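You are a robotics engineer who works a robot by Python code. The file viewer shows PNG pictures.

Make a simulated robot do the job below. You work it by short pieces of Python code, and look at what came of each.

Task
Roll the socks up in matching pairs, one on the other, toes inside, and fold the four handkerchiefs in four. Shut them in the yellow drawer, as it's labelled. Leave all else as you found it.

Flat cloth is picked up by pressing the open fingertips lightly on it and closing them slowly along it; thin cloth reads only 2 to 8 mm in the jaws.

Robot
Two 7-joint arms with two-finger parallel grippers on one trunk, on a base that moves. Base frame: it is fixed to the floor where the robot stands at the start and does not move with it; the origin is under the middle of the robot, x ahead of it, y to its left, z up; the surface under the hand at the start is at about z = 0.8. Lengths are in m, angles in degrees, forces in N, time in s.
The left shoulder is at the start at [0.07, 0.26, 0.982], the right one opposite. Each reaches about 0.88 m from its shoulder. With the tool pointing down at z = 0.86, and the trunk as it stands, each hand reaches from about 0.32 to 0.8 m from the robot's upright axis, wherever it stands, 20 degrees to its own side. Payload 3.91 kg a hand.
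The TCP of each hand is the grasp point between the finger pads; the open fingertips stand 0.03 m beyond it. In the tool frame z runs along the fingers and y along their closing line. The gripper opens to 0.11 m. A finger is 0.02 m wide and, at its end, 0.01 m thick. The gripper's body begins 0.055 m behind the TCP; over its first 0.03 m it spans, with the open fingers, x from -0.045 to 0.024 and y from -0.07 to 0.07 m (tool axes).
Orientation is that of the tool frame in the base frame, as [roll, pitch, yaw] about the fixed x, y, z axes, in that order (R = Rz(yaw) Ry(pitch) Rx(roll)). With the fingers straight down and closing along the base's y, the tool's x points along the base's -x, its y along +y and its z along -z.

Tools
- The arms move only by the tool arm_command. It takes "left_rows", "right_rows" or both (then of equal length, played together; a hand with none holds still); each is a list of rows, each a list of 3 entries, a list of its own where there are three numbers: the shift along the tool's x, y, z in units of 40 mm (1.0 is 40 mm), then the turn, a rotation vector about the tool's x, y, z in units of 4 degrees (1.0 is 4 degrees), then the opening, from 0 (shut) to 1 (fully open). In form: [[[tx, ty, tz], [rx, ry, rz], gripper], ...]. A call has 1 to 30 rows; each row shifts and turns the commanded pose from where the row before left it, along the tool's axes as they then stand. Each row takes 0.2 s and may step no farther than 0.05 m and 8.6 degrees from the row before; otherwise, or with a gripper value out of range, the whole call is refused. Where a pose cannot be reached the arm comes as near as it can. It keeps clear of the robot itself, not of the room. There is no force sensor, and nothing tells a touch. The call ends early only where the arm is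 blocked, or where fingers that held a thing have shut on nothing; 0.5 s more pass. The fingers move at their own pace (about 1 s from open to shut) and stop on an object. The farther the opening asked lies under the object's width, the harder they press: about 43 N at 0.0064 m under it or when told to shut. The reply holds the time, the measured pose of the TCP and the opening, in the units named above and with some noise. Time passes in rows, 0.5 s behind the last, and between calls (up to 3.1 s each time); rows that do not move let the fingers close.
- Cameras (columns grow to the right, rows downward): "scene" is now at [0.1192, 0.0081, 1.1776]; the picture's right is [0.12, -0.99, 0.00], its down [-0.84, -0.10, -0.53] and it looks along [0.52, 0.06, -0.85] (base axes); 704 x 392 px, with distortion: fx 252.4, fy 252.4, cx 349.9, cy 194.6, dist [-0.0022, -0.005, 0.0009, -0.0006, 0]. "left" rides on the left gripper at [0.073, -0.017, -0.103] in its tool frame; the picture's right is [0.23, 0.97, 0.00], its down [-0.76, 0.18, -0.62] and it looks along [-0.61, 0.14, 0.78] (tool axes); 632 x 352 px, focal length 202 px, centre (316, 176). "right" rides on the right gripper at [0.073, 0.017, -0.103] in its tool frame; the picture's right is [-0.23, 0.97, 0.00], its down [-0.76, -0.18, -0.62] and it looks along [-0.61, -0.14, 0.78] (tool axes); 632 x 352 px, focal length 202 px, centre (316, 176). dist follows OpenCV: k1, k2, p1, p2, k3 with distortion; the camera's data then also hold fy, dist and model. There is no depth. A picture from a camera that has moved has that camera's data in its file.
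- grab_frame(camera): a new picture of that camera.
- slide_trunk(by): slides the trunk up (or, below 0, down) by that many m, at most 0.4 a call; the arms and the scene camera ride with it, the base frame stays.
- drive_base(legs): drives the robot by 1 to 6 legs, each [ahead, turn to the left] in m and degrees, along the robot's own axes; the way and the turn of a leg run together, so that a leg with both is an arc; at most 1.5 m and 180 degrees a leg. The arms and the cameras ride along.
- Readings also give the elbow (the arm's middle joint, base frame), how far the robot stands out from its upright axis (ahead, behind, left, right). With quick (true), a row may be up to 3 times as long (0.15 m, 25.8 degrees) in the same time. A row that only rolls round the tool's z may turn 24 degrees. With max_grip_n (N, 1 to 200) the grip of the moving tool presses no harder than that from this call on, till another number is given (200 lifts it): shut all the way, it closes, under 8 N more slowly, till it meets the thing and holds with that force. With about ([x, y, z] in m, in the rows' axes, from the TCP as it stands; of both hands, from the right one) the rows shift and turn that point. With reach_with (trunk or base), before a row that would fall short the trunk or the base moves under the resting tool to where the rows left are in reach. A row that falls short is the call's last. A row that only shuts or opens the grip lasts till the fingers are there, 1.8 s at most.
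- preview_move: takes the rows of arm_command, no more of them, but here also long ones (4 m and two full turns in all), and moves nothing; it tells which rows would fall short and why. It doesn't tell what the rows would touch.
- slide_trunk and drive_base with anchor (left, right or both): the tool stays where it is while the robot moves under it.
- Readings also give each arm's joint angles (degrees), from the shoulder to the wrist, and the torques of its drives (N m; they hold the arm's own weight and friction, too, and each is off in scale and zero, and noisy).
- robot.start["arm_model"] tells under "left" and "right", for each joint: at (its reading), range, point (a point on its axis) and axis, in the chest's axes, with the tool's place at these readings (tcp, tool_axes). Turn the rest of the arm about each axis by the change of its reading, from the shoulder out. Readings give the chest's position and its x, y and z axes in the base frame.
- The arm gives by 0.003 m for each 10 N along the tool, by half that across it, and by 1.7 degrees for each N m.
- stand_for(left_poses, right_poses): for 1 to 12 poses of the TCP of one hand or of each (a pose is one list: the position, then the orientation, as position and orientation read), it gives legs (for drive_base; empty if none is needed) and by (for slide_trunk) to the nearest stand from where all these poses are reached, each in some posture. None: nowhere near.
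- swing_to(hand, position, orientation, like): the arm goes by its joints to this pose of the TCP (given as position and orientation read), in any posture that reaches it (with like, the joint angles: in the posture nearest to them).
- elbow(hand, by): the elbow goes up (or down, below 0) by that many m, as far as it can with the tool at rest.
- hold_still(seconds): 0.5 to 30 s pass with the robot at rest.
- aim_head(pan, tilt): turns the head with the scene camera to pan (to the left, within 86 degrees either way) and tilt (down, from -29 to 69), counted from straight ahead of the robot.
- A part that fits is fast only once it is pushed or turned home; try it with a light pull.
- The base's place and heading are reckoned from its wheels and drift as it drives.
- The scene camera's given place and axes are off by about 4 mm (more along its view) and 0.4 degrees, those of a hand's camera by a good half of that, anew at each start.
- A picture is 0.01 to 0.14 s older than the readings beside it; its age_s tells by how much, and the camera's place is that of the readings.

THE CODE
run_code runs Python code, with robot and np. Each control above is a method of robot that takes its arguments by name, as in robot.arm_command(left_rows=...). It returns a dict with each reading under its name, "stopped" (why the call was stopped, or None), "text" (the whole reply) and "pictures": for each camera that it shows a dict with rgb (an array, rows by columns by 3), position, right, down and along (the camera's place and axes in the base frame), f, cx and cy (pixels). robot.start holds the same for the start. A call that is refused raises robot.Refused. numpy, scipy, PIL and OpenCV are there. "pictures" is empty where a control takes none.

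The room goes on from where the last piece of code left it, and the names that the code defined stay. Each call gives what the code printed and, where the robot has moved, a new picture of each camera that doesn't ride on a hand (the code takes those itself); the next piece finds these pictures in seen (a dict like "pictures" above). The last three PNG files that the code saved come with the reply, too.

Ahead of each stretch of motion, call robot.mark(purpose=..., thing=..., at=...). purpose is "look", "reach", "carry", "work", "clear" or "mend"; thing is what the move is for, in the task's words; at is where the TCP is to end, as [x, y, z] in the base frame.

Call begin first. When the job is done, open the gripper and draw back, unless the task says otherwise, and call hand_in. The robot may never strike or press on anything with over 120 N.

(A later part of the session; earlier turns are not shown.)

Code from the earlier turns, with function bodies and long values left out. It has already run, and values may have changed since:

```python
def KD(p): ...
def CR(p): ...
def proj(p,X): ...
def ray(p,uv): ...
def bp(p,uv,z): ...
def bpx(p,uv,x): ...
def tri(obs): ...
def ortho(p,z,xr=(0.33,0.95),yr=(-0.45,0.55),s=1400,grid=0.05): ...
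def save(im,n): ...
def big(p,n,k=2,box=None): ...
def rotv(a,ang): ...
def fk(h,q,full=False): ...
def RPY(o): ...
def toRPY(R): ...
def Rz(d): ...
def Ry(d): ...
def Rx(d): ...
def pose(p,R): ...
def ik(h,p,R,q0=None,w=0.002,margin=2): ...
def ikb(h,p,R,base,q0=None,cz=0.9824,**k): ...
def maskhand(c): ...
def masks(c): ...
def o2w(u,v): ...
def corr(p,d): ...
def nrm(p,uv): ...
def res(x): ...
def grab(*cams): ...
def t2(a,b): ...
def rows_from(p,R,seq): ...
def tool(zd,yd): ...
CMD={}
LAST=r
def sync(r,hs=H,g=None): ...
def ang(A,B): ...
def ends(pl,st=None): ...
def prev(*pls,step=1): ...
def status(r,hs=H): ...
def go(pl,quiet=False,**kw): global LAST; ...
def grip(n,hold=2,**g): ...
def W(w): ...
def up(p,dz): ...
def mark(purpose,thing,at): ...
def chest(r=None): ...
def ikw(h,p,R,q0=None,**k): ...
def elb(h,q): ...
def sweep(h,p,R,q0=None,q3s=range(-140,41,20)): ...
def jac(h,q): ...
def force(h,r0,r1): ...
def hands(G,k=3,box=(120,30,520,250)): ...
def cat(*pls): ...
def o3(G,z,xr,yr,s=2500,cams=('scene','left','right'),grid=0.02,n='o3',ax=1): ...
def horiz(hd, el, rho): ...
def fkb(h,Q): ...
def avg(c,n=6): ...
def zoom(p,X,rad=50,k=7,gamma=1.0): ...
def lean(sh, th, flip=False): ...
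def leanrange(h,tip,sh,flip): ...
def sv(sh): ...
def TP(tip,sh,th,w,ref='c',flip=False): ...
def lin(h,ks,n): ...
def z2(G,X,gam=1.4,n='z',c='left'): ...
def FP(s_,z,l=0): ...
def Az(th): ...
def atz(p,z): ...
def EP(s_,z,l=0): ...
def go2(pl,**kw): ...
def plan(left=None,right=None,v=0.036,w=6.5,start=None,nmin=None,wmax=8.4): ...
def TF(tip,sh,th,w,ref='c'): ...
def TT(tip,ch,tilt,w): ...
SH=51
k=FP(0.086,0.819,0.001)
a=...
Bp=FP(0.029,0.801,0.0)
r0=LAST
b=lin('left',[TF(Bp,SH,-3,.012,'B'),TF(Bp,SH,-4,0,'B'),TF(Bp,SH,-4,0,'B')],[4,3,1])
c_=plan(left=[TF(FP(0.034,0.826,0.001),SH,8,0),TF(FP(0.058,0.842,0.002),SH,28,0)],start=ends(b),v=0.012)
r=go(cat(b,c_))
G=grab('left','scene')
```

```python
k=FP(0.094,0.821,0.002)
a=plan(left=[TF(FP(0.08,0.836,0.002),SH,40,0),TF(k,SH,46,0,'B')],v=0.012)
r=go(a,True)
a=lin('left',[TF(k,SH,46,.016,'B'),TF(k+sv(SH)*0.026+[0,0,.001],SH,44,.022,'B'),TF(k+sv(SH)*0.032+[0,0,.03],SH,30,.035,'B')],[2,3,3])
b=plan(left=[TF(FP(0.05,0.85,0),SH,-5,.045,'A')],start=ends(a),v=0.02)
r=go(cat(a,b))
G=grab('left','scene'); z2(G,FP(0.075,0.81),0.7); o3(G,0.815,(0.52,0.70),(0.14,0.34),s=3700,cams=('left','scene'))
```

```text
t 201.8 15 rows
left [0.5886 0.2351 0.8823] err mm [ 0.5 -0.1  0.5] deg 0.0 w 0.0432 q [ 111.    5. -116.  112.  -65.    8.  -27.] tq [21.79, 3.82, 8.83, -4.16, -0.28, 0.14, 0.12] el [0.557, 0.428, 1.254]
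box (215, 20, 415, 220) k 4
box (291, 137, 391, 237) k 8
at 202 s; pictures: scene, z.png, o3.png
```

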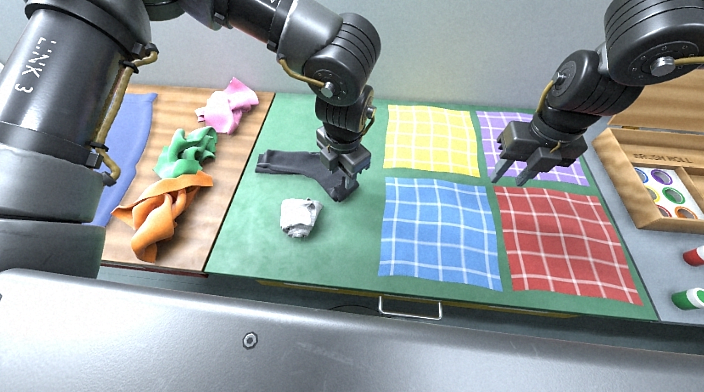

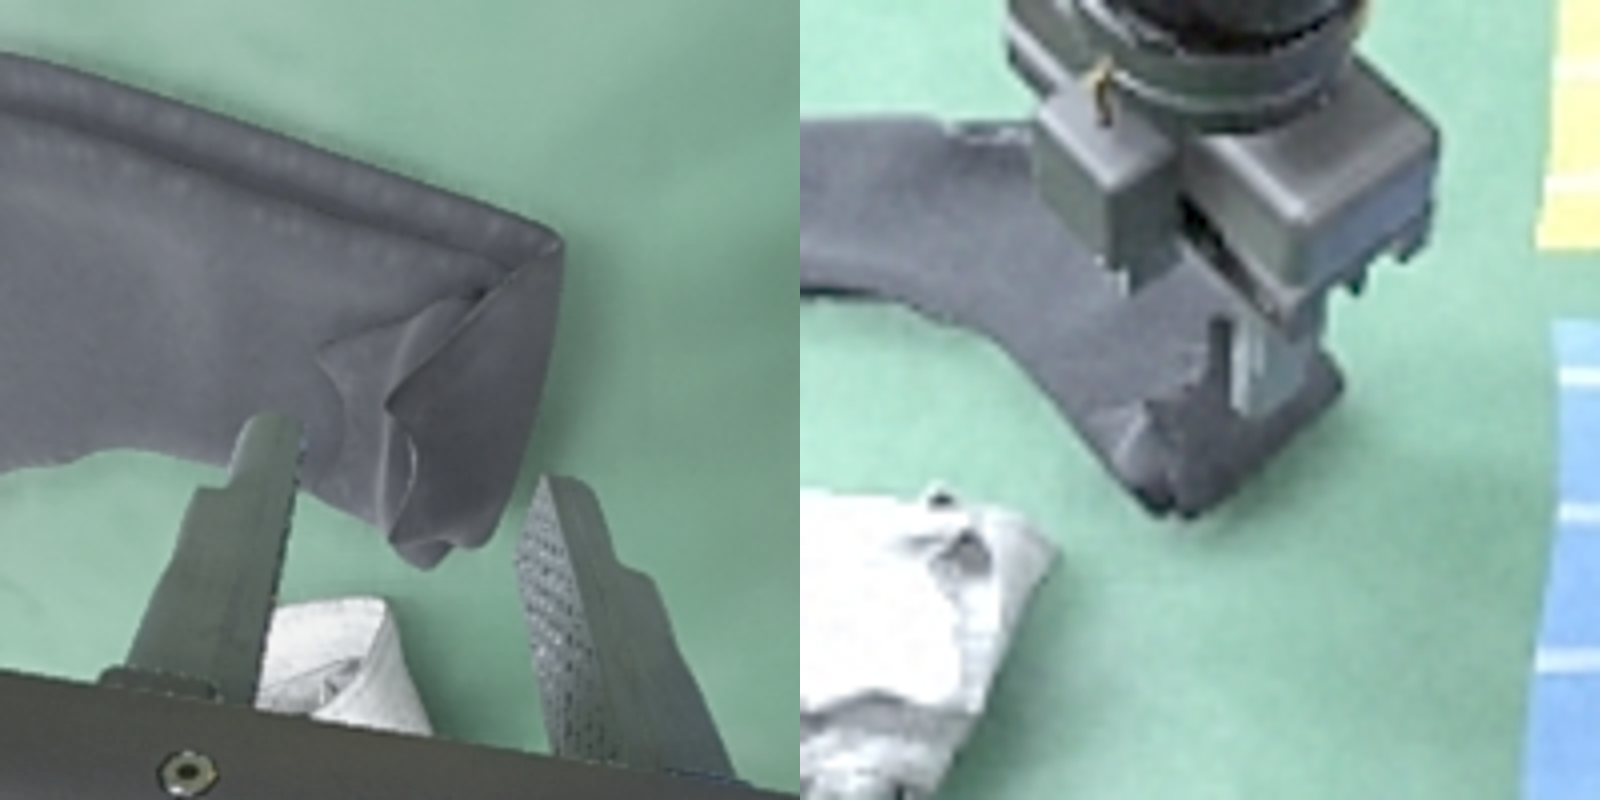

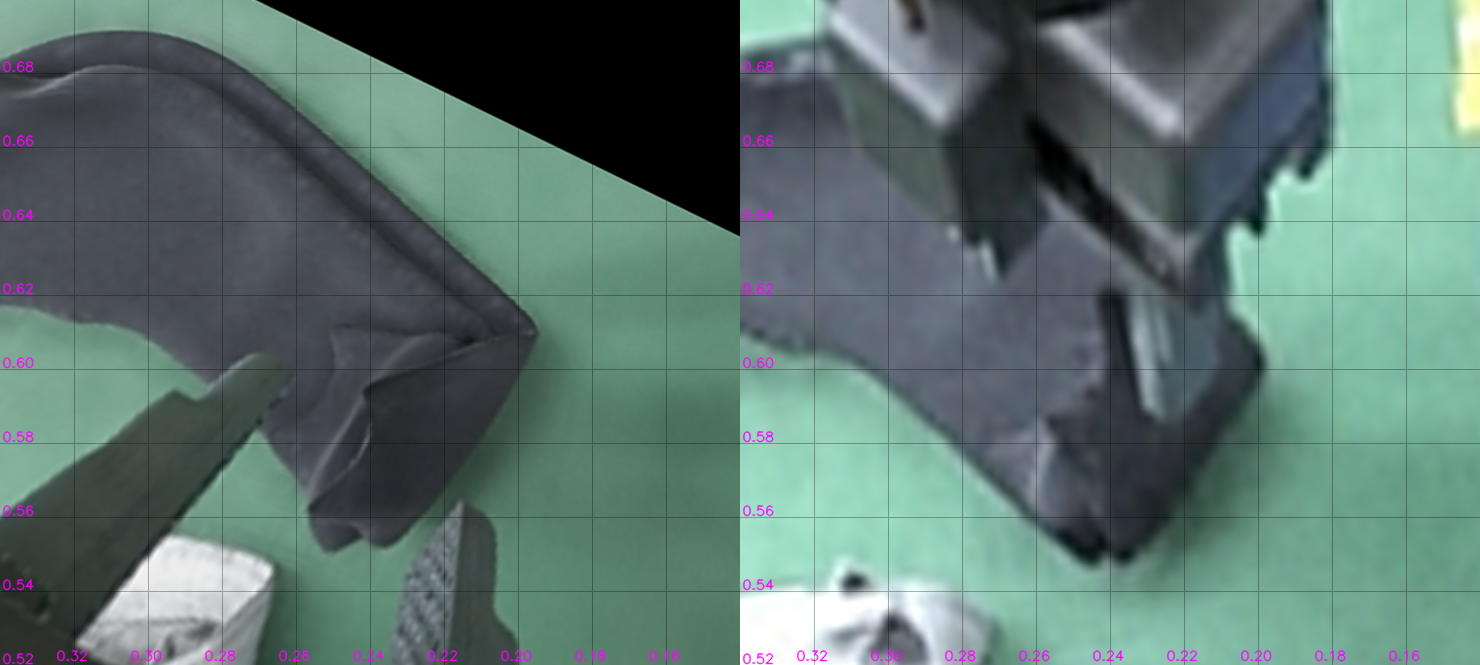

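```python
E=np.array([0.582,0.217,0]); sh=54; th=-30; wq=.005
a=plan(left=[TF(EP(-0.02,0.825),sh,-24,.05,'A'),TF(EP(-0.014,Az(th)),sh,th,.05,'A'),TF(EP(-0.002,Az(th)),sh,th,.046,'A')],v=0.02)
k=TF(EP(0.018,Az(th)+.002),sh,th,wq,'A')
kk=np.array([0.64,0.299,0.814]); sh2=70
b=plan(left=[TF(EP(0.03,0.83),sh,-16,wq),TF(EP(0.056,0.846),59,10,wq),TF([0.635,0.286,0.838],66,33,wq),TF(kk,sh2,43,wq,'B')],start={'left':k},v=0.013)
t=prev(a,{'left':[k]},b)
if 'every row' in t:
    r=go(a); G=grab('left','scene'); z2(G,EP(0.02,0.815),0.7,n='za')
    r=go(lin('left',[k,k],[5,2]))
    r=go(b)
    G=grab('left','scene'); z2(G,[0.63,0.285,0.82],0.7)
```

```text
21 rows: every row is in reach
t 203.6 6 rows
left [0.5841 0.2196 0.8434] err mm [ 0.4  0.2 -0.1] deg 0.2 w 0.0462 q [ 110.  -19. -127.  108.  -73.    3.   -8.] tq [20.1, 7.09, 5.99, -3.36, -0.92, 0.04, 0.13] el [0.539, 0.276, 1.239]
box (214, 41, 414, 241) k 4
box (293, 135, 393, 235) k 8
t 205.1 7 rows
left [0.5852 0.2213 0.8358] err mm [0.2 0.1 0.6] deg 0.2 w 0.0059 q [ 109.  -19. -128.  107.  -73.    2.   -8.] tq [20.13, 5.59, 5.68, -3.69, -0.73, 0.05, 0.12] el [0.541, 0.276, 1.232]
t 208.4 14 rows
left [0.6464 0.3172 0.8383] err mm [0.  0.7 0.7] deg 0.3 w 0.0066 q [  94.   35. -117.   92.  -38.   36.  -46.] tq [24.76, 1.67, 10.64, -2.33, 0.38, 0.69, 0.16] el [0.514, 0.616, 1.141]
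box (228, 46, 428, 246) k 4
box (276, 119, 376, 219) k 8
at 208 s; pictures: scene, za.png, z.png
```

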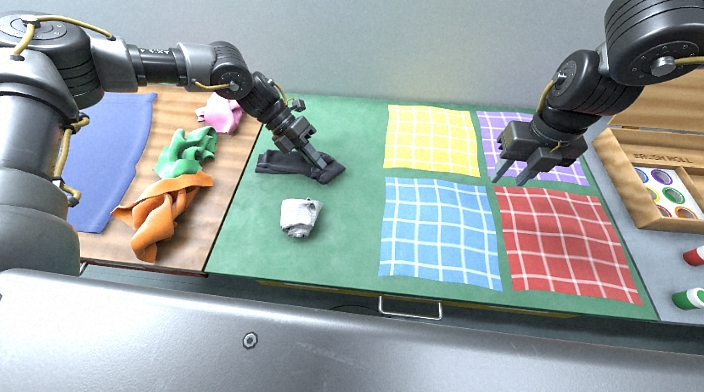

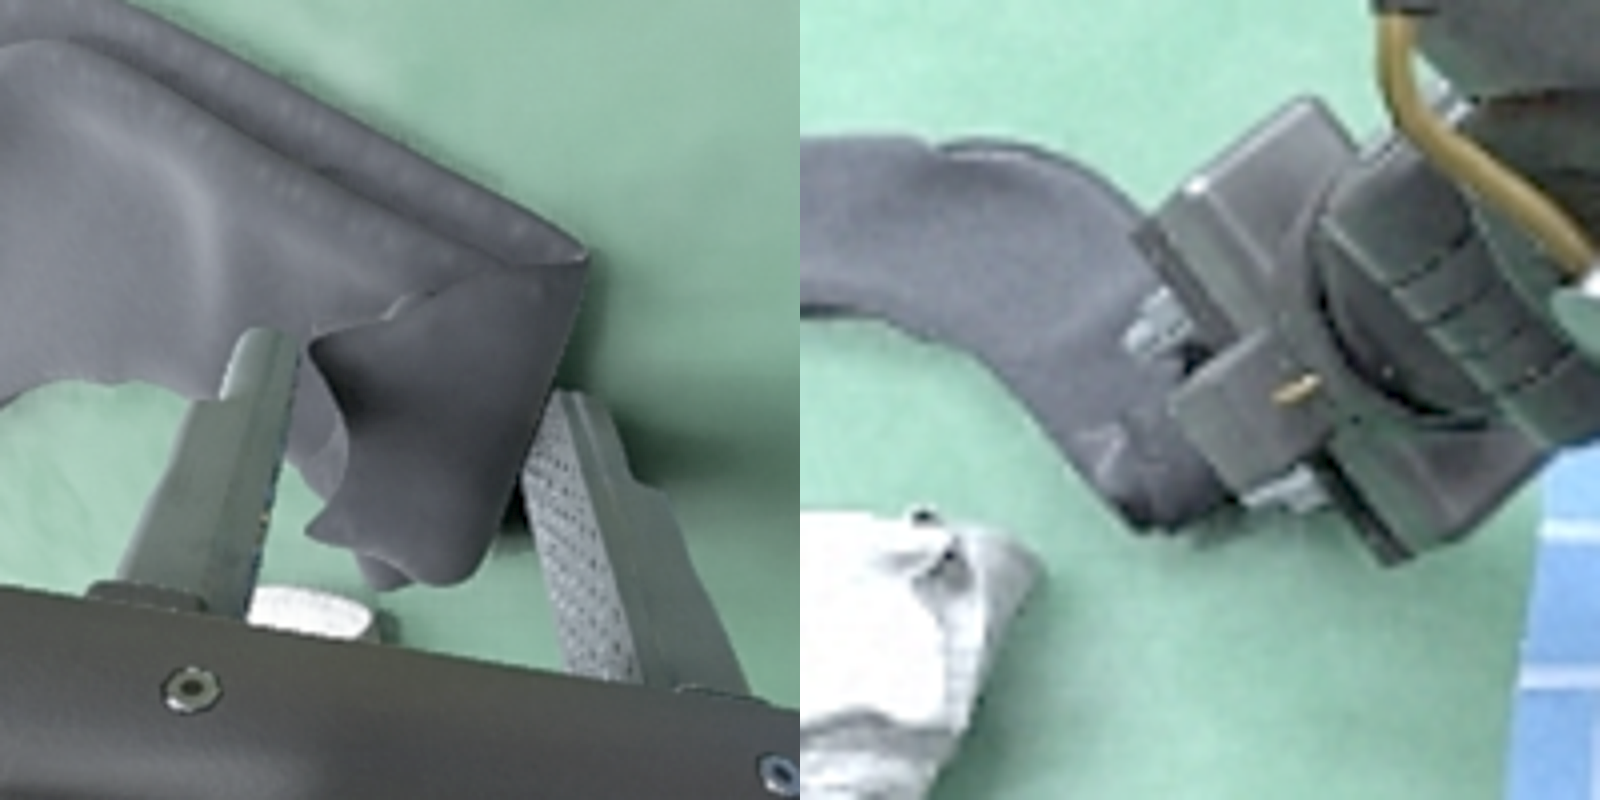

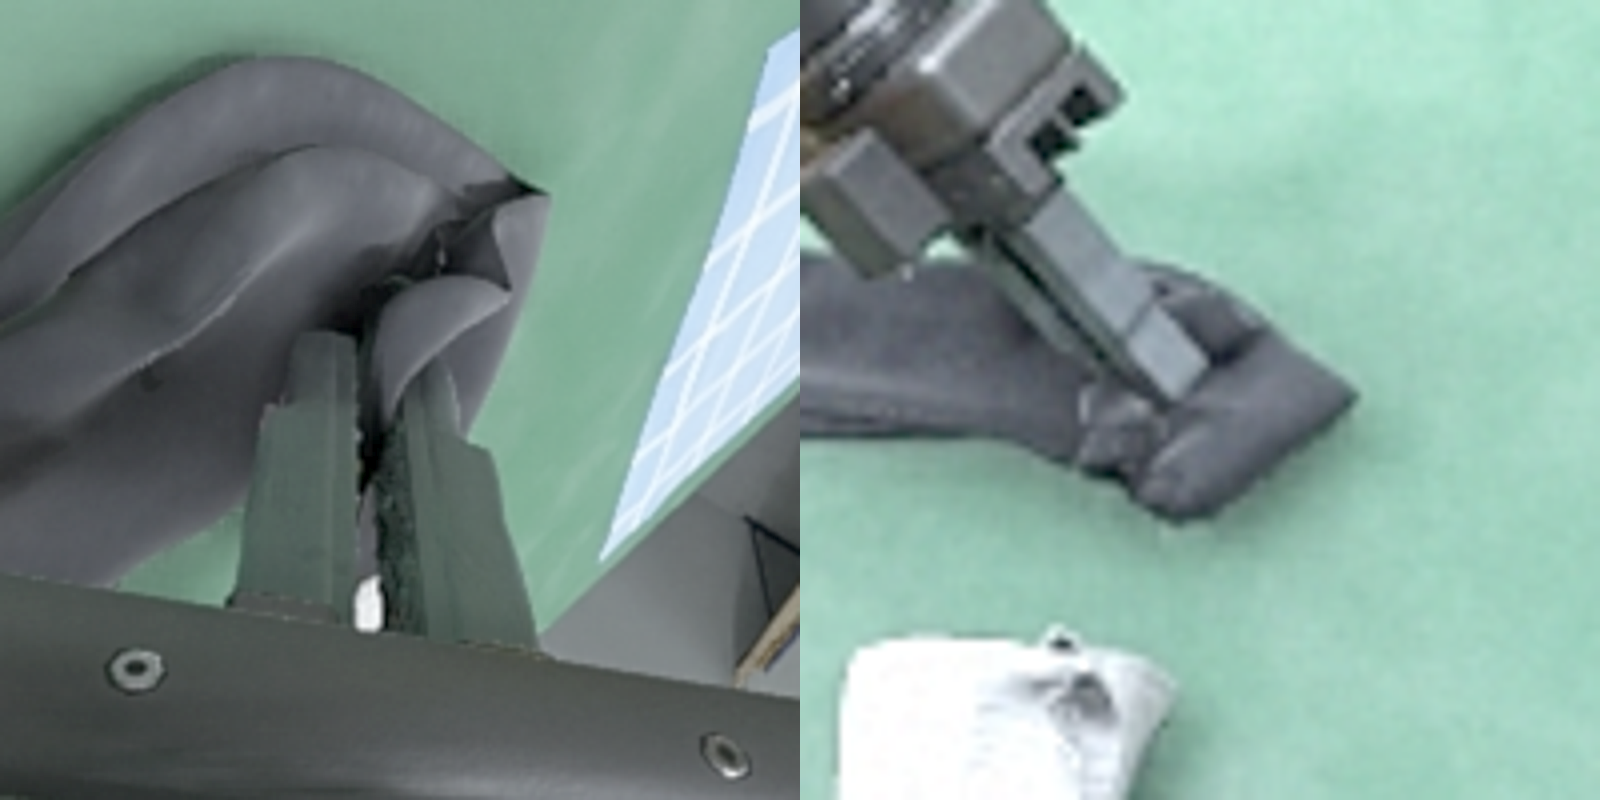

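```python
Ap=kk-sv(sh2)*0.005; sh=sh2
a=lin('left',[TF(atz(Ap,.819),sh,28,.016,'A'),TF(atz(Ap,.816),sh,8,.035,'A'),TF(atz(Ap,.809),sh,-8,.044,'A'),TF(atz(Ap,.823),sh,-8,.044,'A'),TF(atz(Ap-sv(sh)*0.008,.846),sh,-10,.046,'A')],[3,4,3,3,3])
r=go(a)
G=grab('left','scene'); z2(G,[0.63,0.285,0.82],0.7); o3(G,0.818,(0.56,0.74),(0.20,0.50),s=2500,cams=('left','scene'))
```

```text
t 212.0 16 rows
left [0.6421 0.3039 0.8799] err mm [0.6 0.7 0.4] deg 0.3 w 0.0442 q [ 112.    9. -123.  104.  -66.   11.  -21.] tq [23.73, 3.82, 8.17, -4.36, -0.45, 0.09, 0.08] el [0.553, 0.455, 1.259]
box (247, 40, 447, 240) k 4
box (276, 119, 376, 219) k 8
at 212 s; pictures: scene, z.png, o3.png
```

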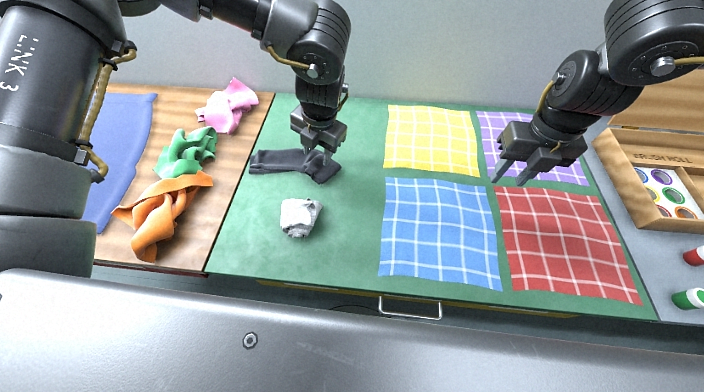

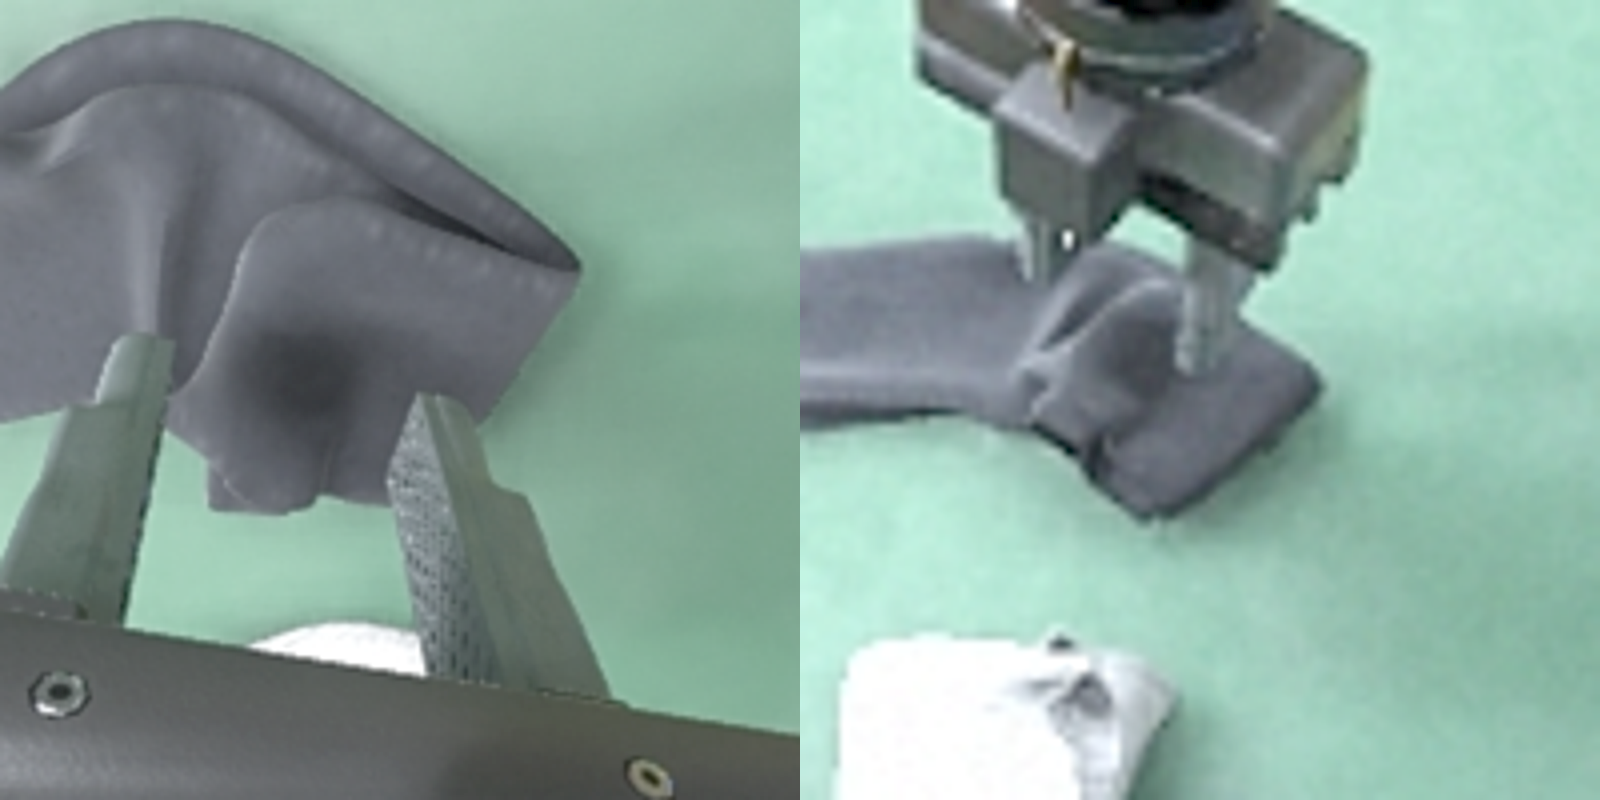

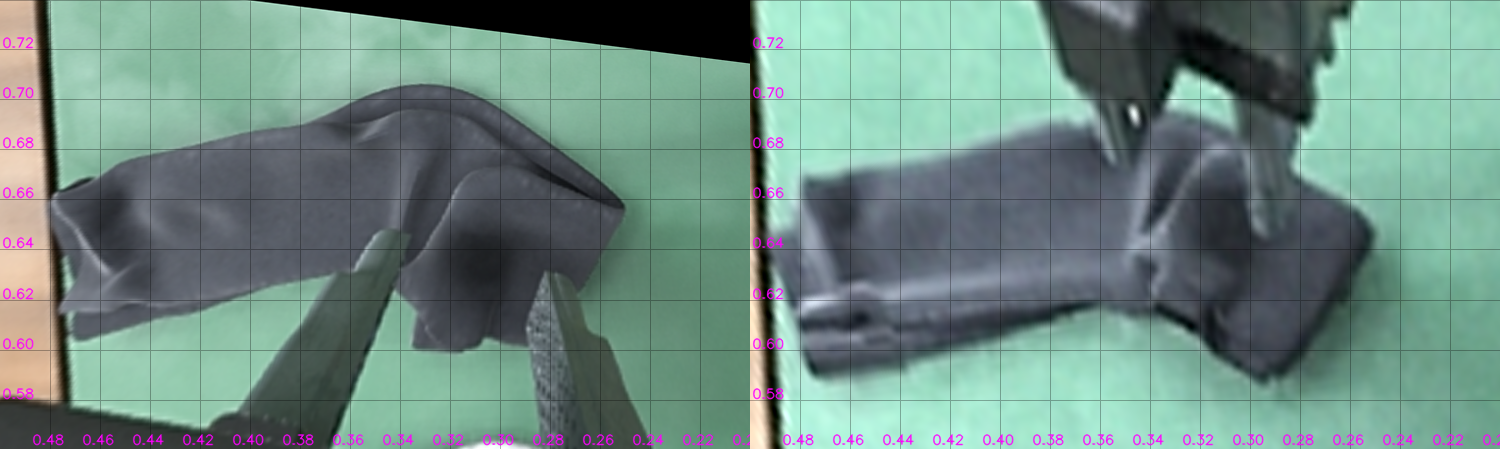

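```python
G={c:avg(c,8) for c in ('left','scene')}
def enh(im,lo=2,hi=75):
    g=im.astype(float); a,b=np.percentile(g.mean(2),[lo,hi]); return (np.clip((g-a)/(b-a),0,1)*255).astype(np.uint8)
save(np.hstack([enh(zoom(G['left'],[0.635,0.315,0.82],57,7),1,70),enh(zoom(G['scene'],[0.635,0.305,0.82],21,19),1,60)]),'z')
```

```text
box (256, 79, 370, 193) k 7
box (297, 146, 339, 188) k 19
at 212 s; pictures: z.png
```

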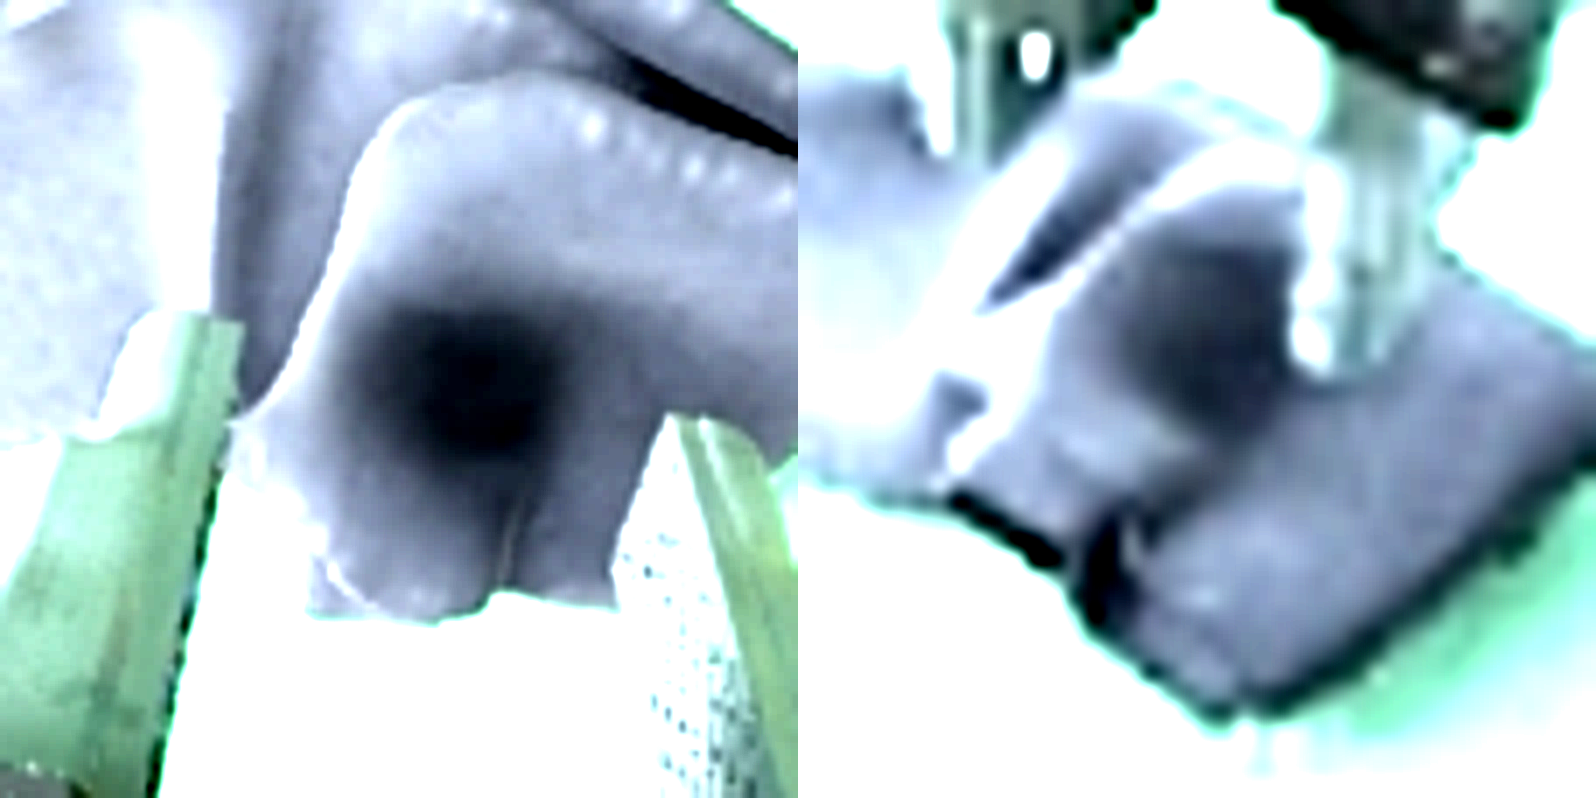

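```python
E=np.array([0.637,0.314,0]); sh=66; wq=.005
a=plan(left=[TF(EP(-0.024,0.835),sh,-3,.06,'A'),TF(EP(-0.024,0.8115),sh,-1,.06,'A')],v=0.012)
r=go(a)
G=grab('left','scene'); z2(G,EP(0.0,0.815),0.7,n='za')
k=TF(EP(-0.008,0.8105),sh,-6,wq,'A')
r=go(lin('left',[TF(EP(-0.022,0.8115),sh,-2,.032,'A'),k,k],[4,4,2]))
kk=np.array([0.64,0.305,0.817]); sh2=84
b=plan(left=[TF(EP(-0.002,0.826),72,15,wq),TF([0.64,0.311,0.826],80,40,wq),TF(kk,sh2,54,wq,'B')],v=0.012)
t=prev(b)
if 'every row' in t:
    r=go(b)
    G=grab('left','scene'); z2(G,[0.64,0.315,0.82],0.7)
```

```text
t 213.7 6 rows
left [0.6399 0.3191 0.842 ] err mm [ 0.7  0.1 -0. ] deg 0.2 w 0.0601 q [ 108.   16. -125.  104.  -58.    9.  -31.] tq [23.6, 2.63, 8.25, -3.99, -0.23, 0.14, 0.11] el [0.554, 0.501, 1.228]
box (221, 47, 421, 247) k 4
box (265, 117, 365, 217) k 8
t 216.3 10 rows
left [0.6336 0.3064 0.8414] err mm [0.1 0.3 0.8] deg 0.2 w 0.0063 q [ 108.   11. -125.  106.  -61.    6.  -26.] tq [23.85, 2.2, 8.12, -3.55, -0.36, 0.0, 0.13] el [0.559, 0.471, 1.231]
12 rows: every row is in reach
t 219.2 12 rows
left [0.6429 0.3283 0.8367] err mm [0.5 0.6 0. ] deg 0.3 w 0.0063 q [  86.   45. -111.   97.  -27.   32.  -37.] tq [22.51, 2.24, 11.55, -1.72, 0.68, 0.67, 0.11] el [0.472, 0.667, 1.102]
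box (204, 49, 404, 249) k 4
box (265, 115, 365, 215) k 8
at 219 s; pictures: scene, za.png, z.png
```

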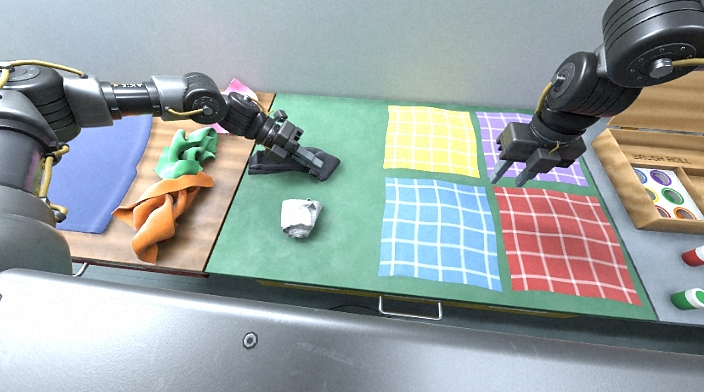

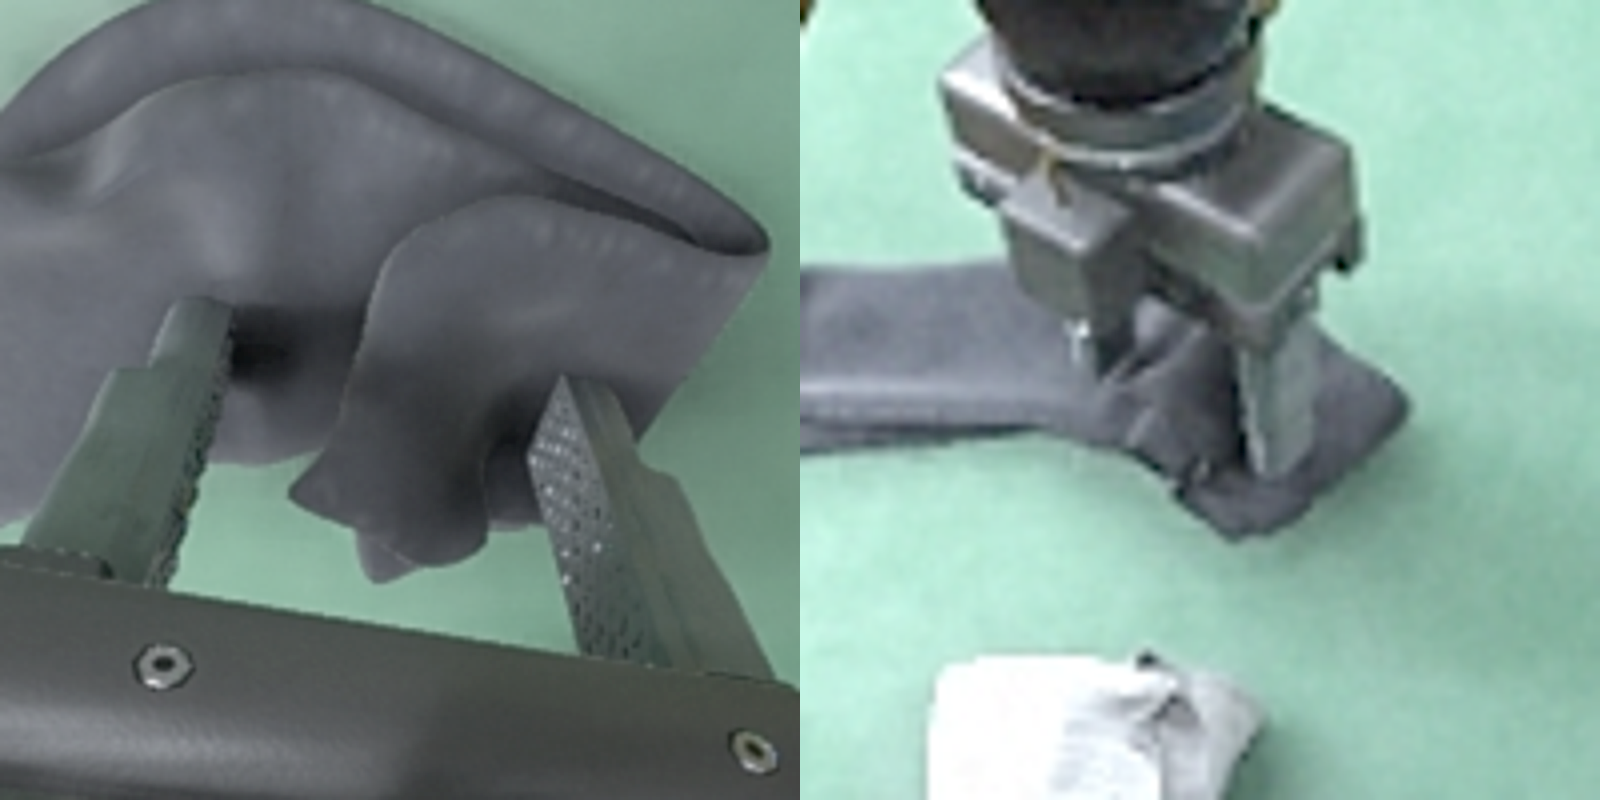

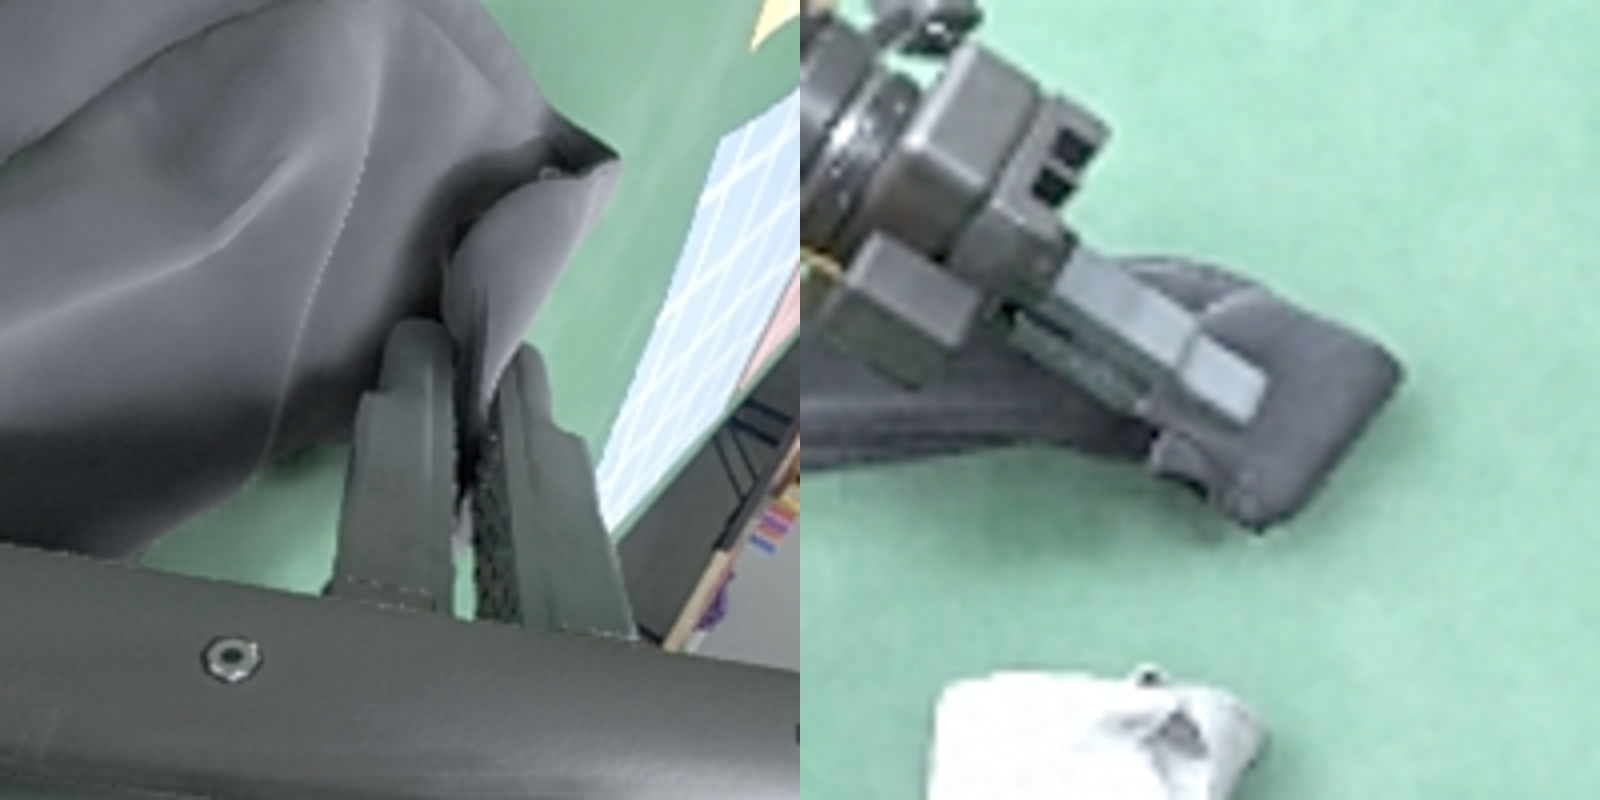

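```python
kk=np.array([0.625,0.277,0.816]); sh2=66
r=go(plan(left=[TF([0.633,0.292,0.822],74,53,wq,'B'),TF(kk,sh2,52,wq,'B')],v=0.01))
G=grab('left','scene'); z2(G,[0.625,0.28,0.82],0.7,n='za')
a=lin('left',[TF(kk,sh2,50,.03,'B'),TF(kk+sv(sh2)*0.014+[0,0,.0],sh2,48,.045,'B'),TF(kk+sv(sh2)*0.034+[0,0,.004],sh2,42,.05,'B'),TF(kk+sv(sh2)*0.042+[0,0,.032],sh2,22,.05,'B')],[2,2,2,3])
b=plan(left=[TF(kk-sv(sh2)*0.028+[0,0,.04],62,-6,.052,'A')],start=ends(a),v=0.02)
r=go(cat(a,b))
G=grab('left','scene'); z2(G,[0.625,0.28,0.82],0.7); o3(G,0.818,(0.56,0.74),(0.20,0.50),s=2500,cams=('left','scene'))
```

```text
t 220.7 5 rows
left [0.6348 0.2977 0.8363] err mm [ 0.8  0.5 -0.1] deg 0.2 w 0.0063 q [  90.   34. -116.   89.  -33.   44.  -49.] tq [23.88, 2.27, 11.04, -2.57, 0.62, 0.94, 0.12] el [0.517, 0.611, 1.12]
box (211, 47, 411, 247) k 4
box (277, 122, 377, 222) k 8
t 224.2 15 rows
left [0.6246 0.272  0.8886] err mm [0.3 0.5 0. ] deg 0.2 w 0.0508 q [ 115.    7. -124.  108.  -60.   12.  -24.] tq [23.91, 4.16, 8.22, -4.12, -0.32, 0.05, 0.08] el [0.548, 0.442, 1.276]
box (212, 25, 412, 225) k 4
box (277, 121, 377, 221) k 8
at 224 s; pictures: scene, za.png, z.png, o3.png
```

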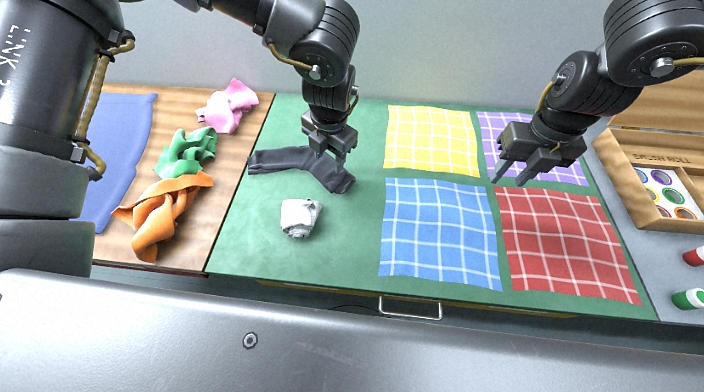

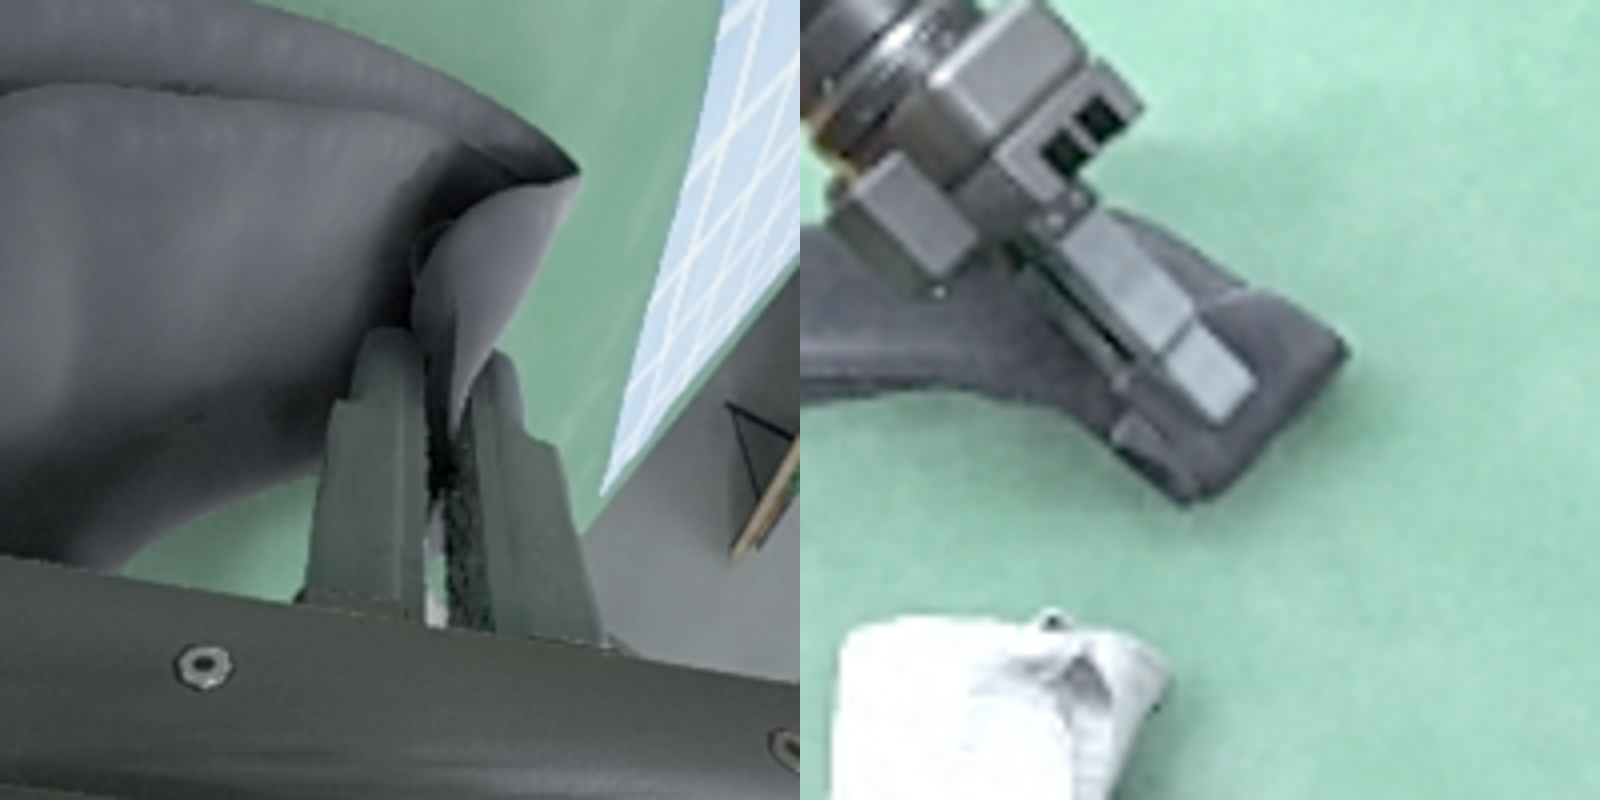

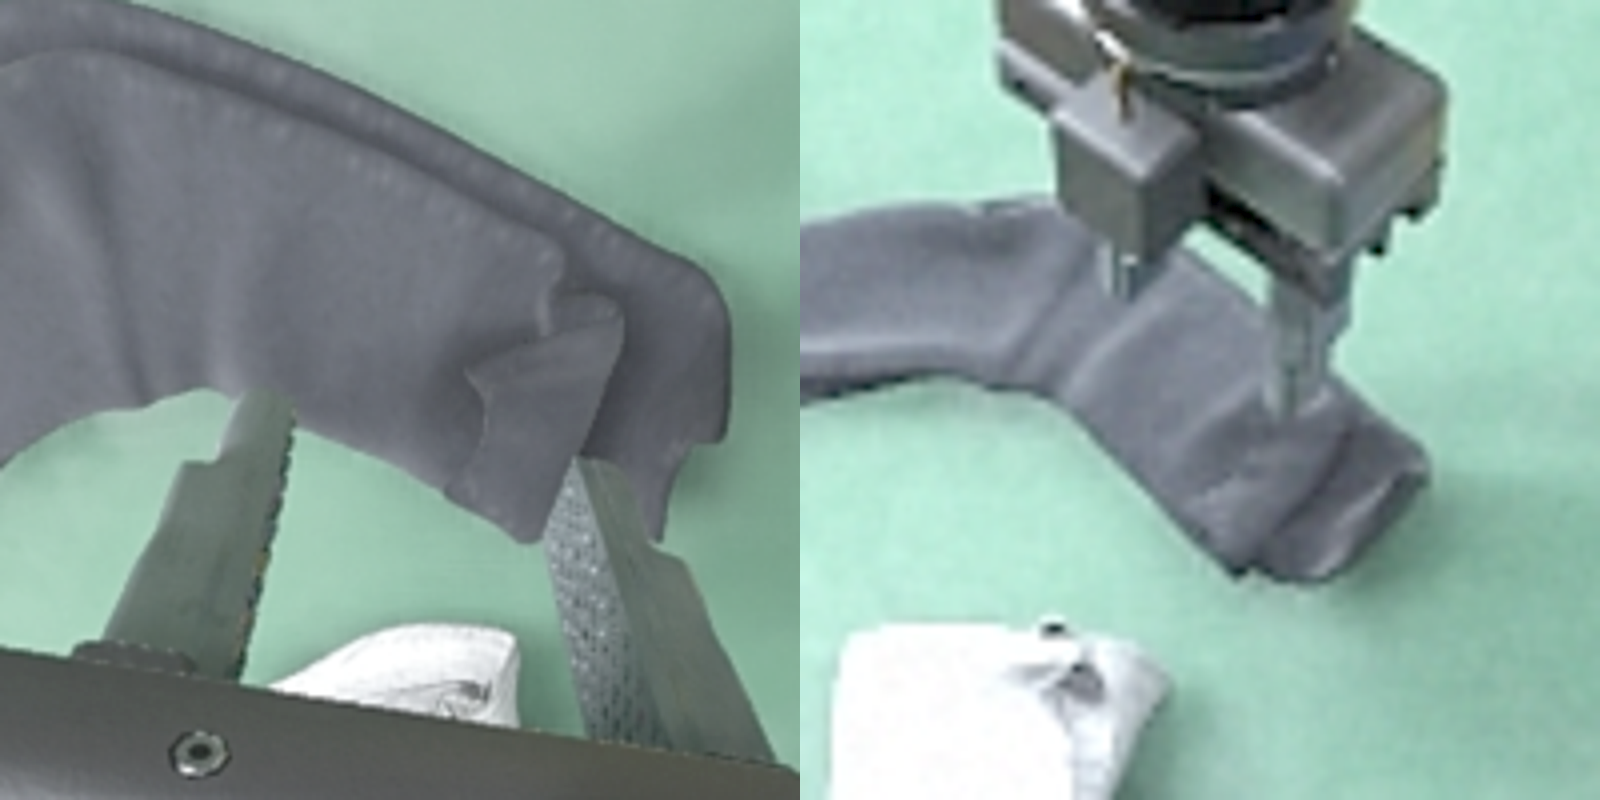

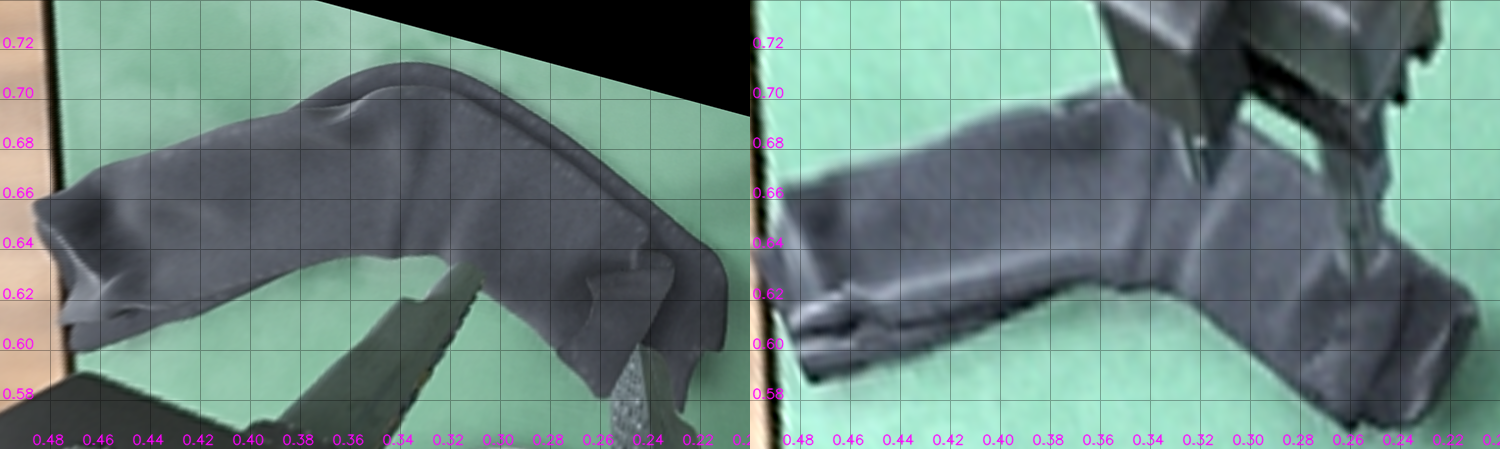

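```python
G=grab('scene','left','right')
save(big(G['scene'],'s.png',2) if False else G['scene']['rgb'],'s0.png')
```

```text
at 224 s; pictures: s0.png.png
```

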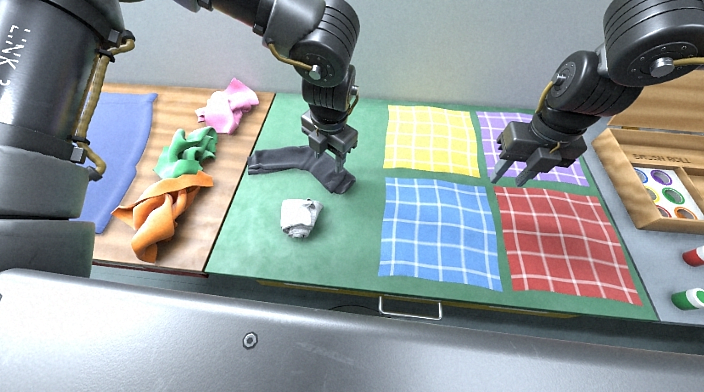

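```python
o3(G,0.805,(0.50,0.76),(0.14,0.52),s=1800,cams=('scene','left'))
save(enh(G['left']['rgb']),'l')
```

```text
at 224 s; pictures: o3.png, l.png
```

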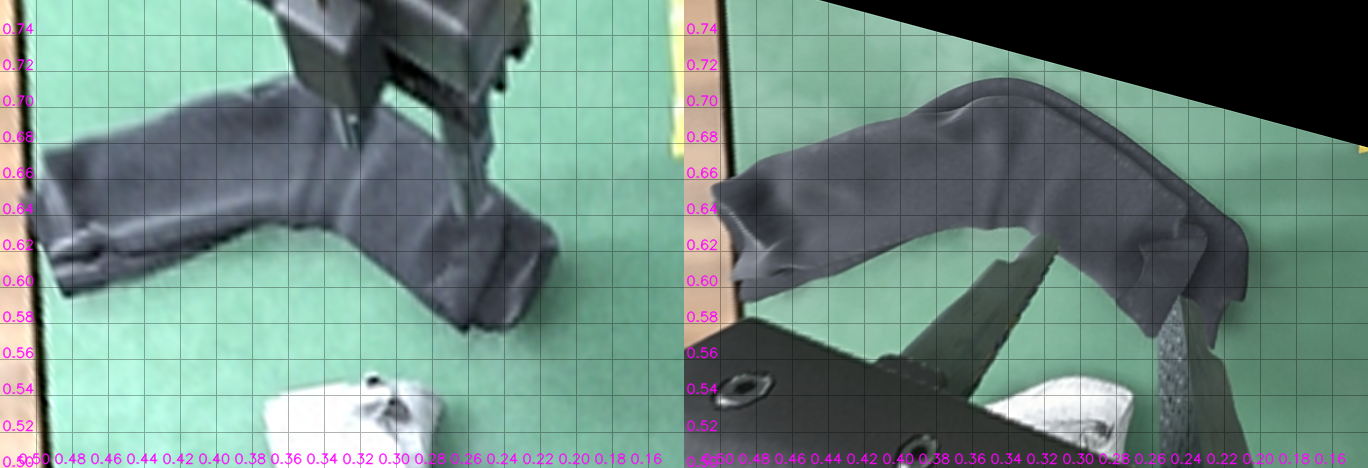

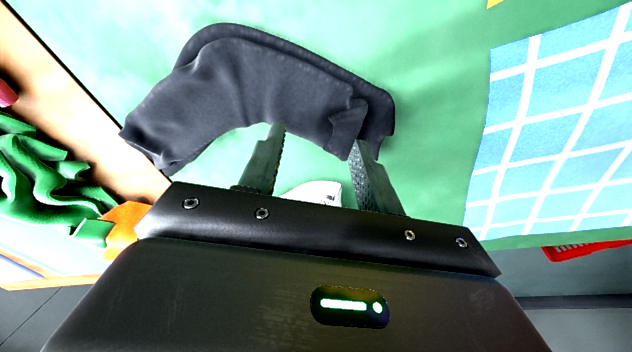

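```python
Ls=avg('left',10); Ss=avg('scene',10)
a=zoom(Ls,[0.61,0.25,0.81],60,7,0.7); b=zoom(Ss,[0.61,0.25,0.81],30,14,0.7)
save(np.hstack([enh(a,1,70),enh(b,1,60)]),'z')
status(LAST); print(CMD['left'])
```

```text
box (287, 69, 407, 189) k 7
box (308, 150, 368, 210) k 14
left [0.6246 0.272  0.8886] err mm [0.3 0.5 0. ] deg 0.2 w 0.0508 q [ 115.    7. -124.  108.  -60.   12.  -24.] tq [23.91, 4.16, 8.22, -4.12, -0.32, 0.05, 0.08] el [0.548, 0.442, 1.276]
right [ 0.5994 -0.0998  0.9389] err mm [-0.6  0.2 -1.1] deg 0.2 w 0.0389 q [ 121.   38. -121.  124.  -67.   14.   -4.] tq [17.29, -3.11, 6.37, -1.95, 0.01, -0.02, -0.01] el [0.513, -0.309, 1.283]
(array([0.6243, 0.2715, 0.8886]), array([[ 0.8829, -0.4669,  0.0491],
       [-0.4695, -0.8781,  0.0923],
       [ 0.    , -0.1045, -0.9945]]), np.float64(0.4727272727272727))
at 224 s; pictures: z.png
```

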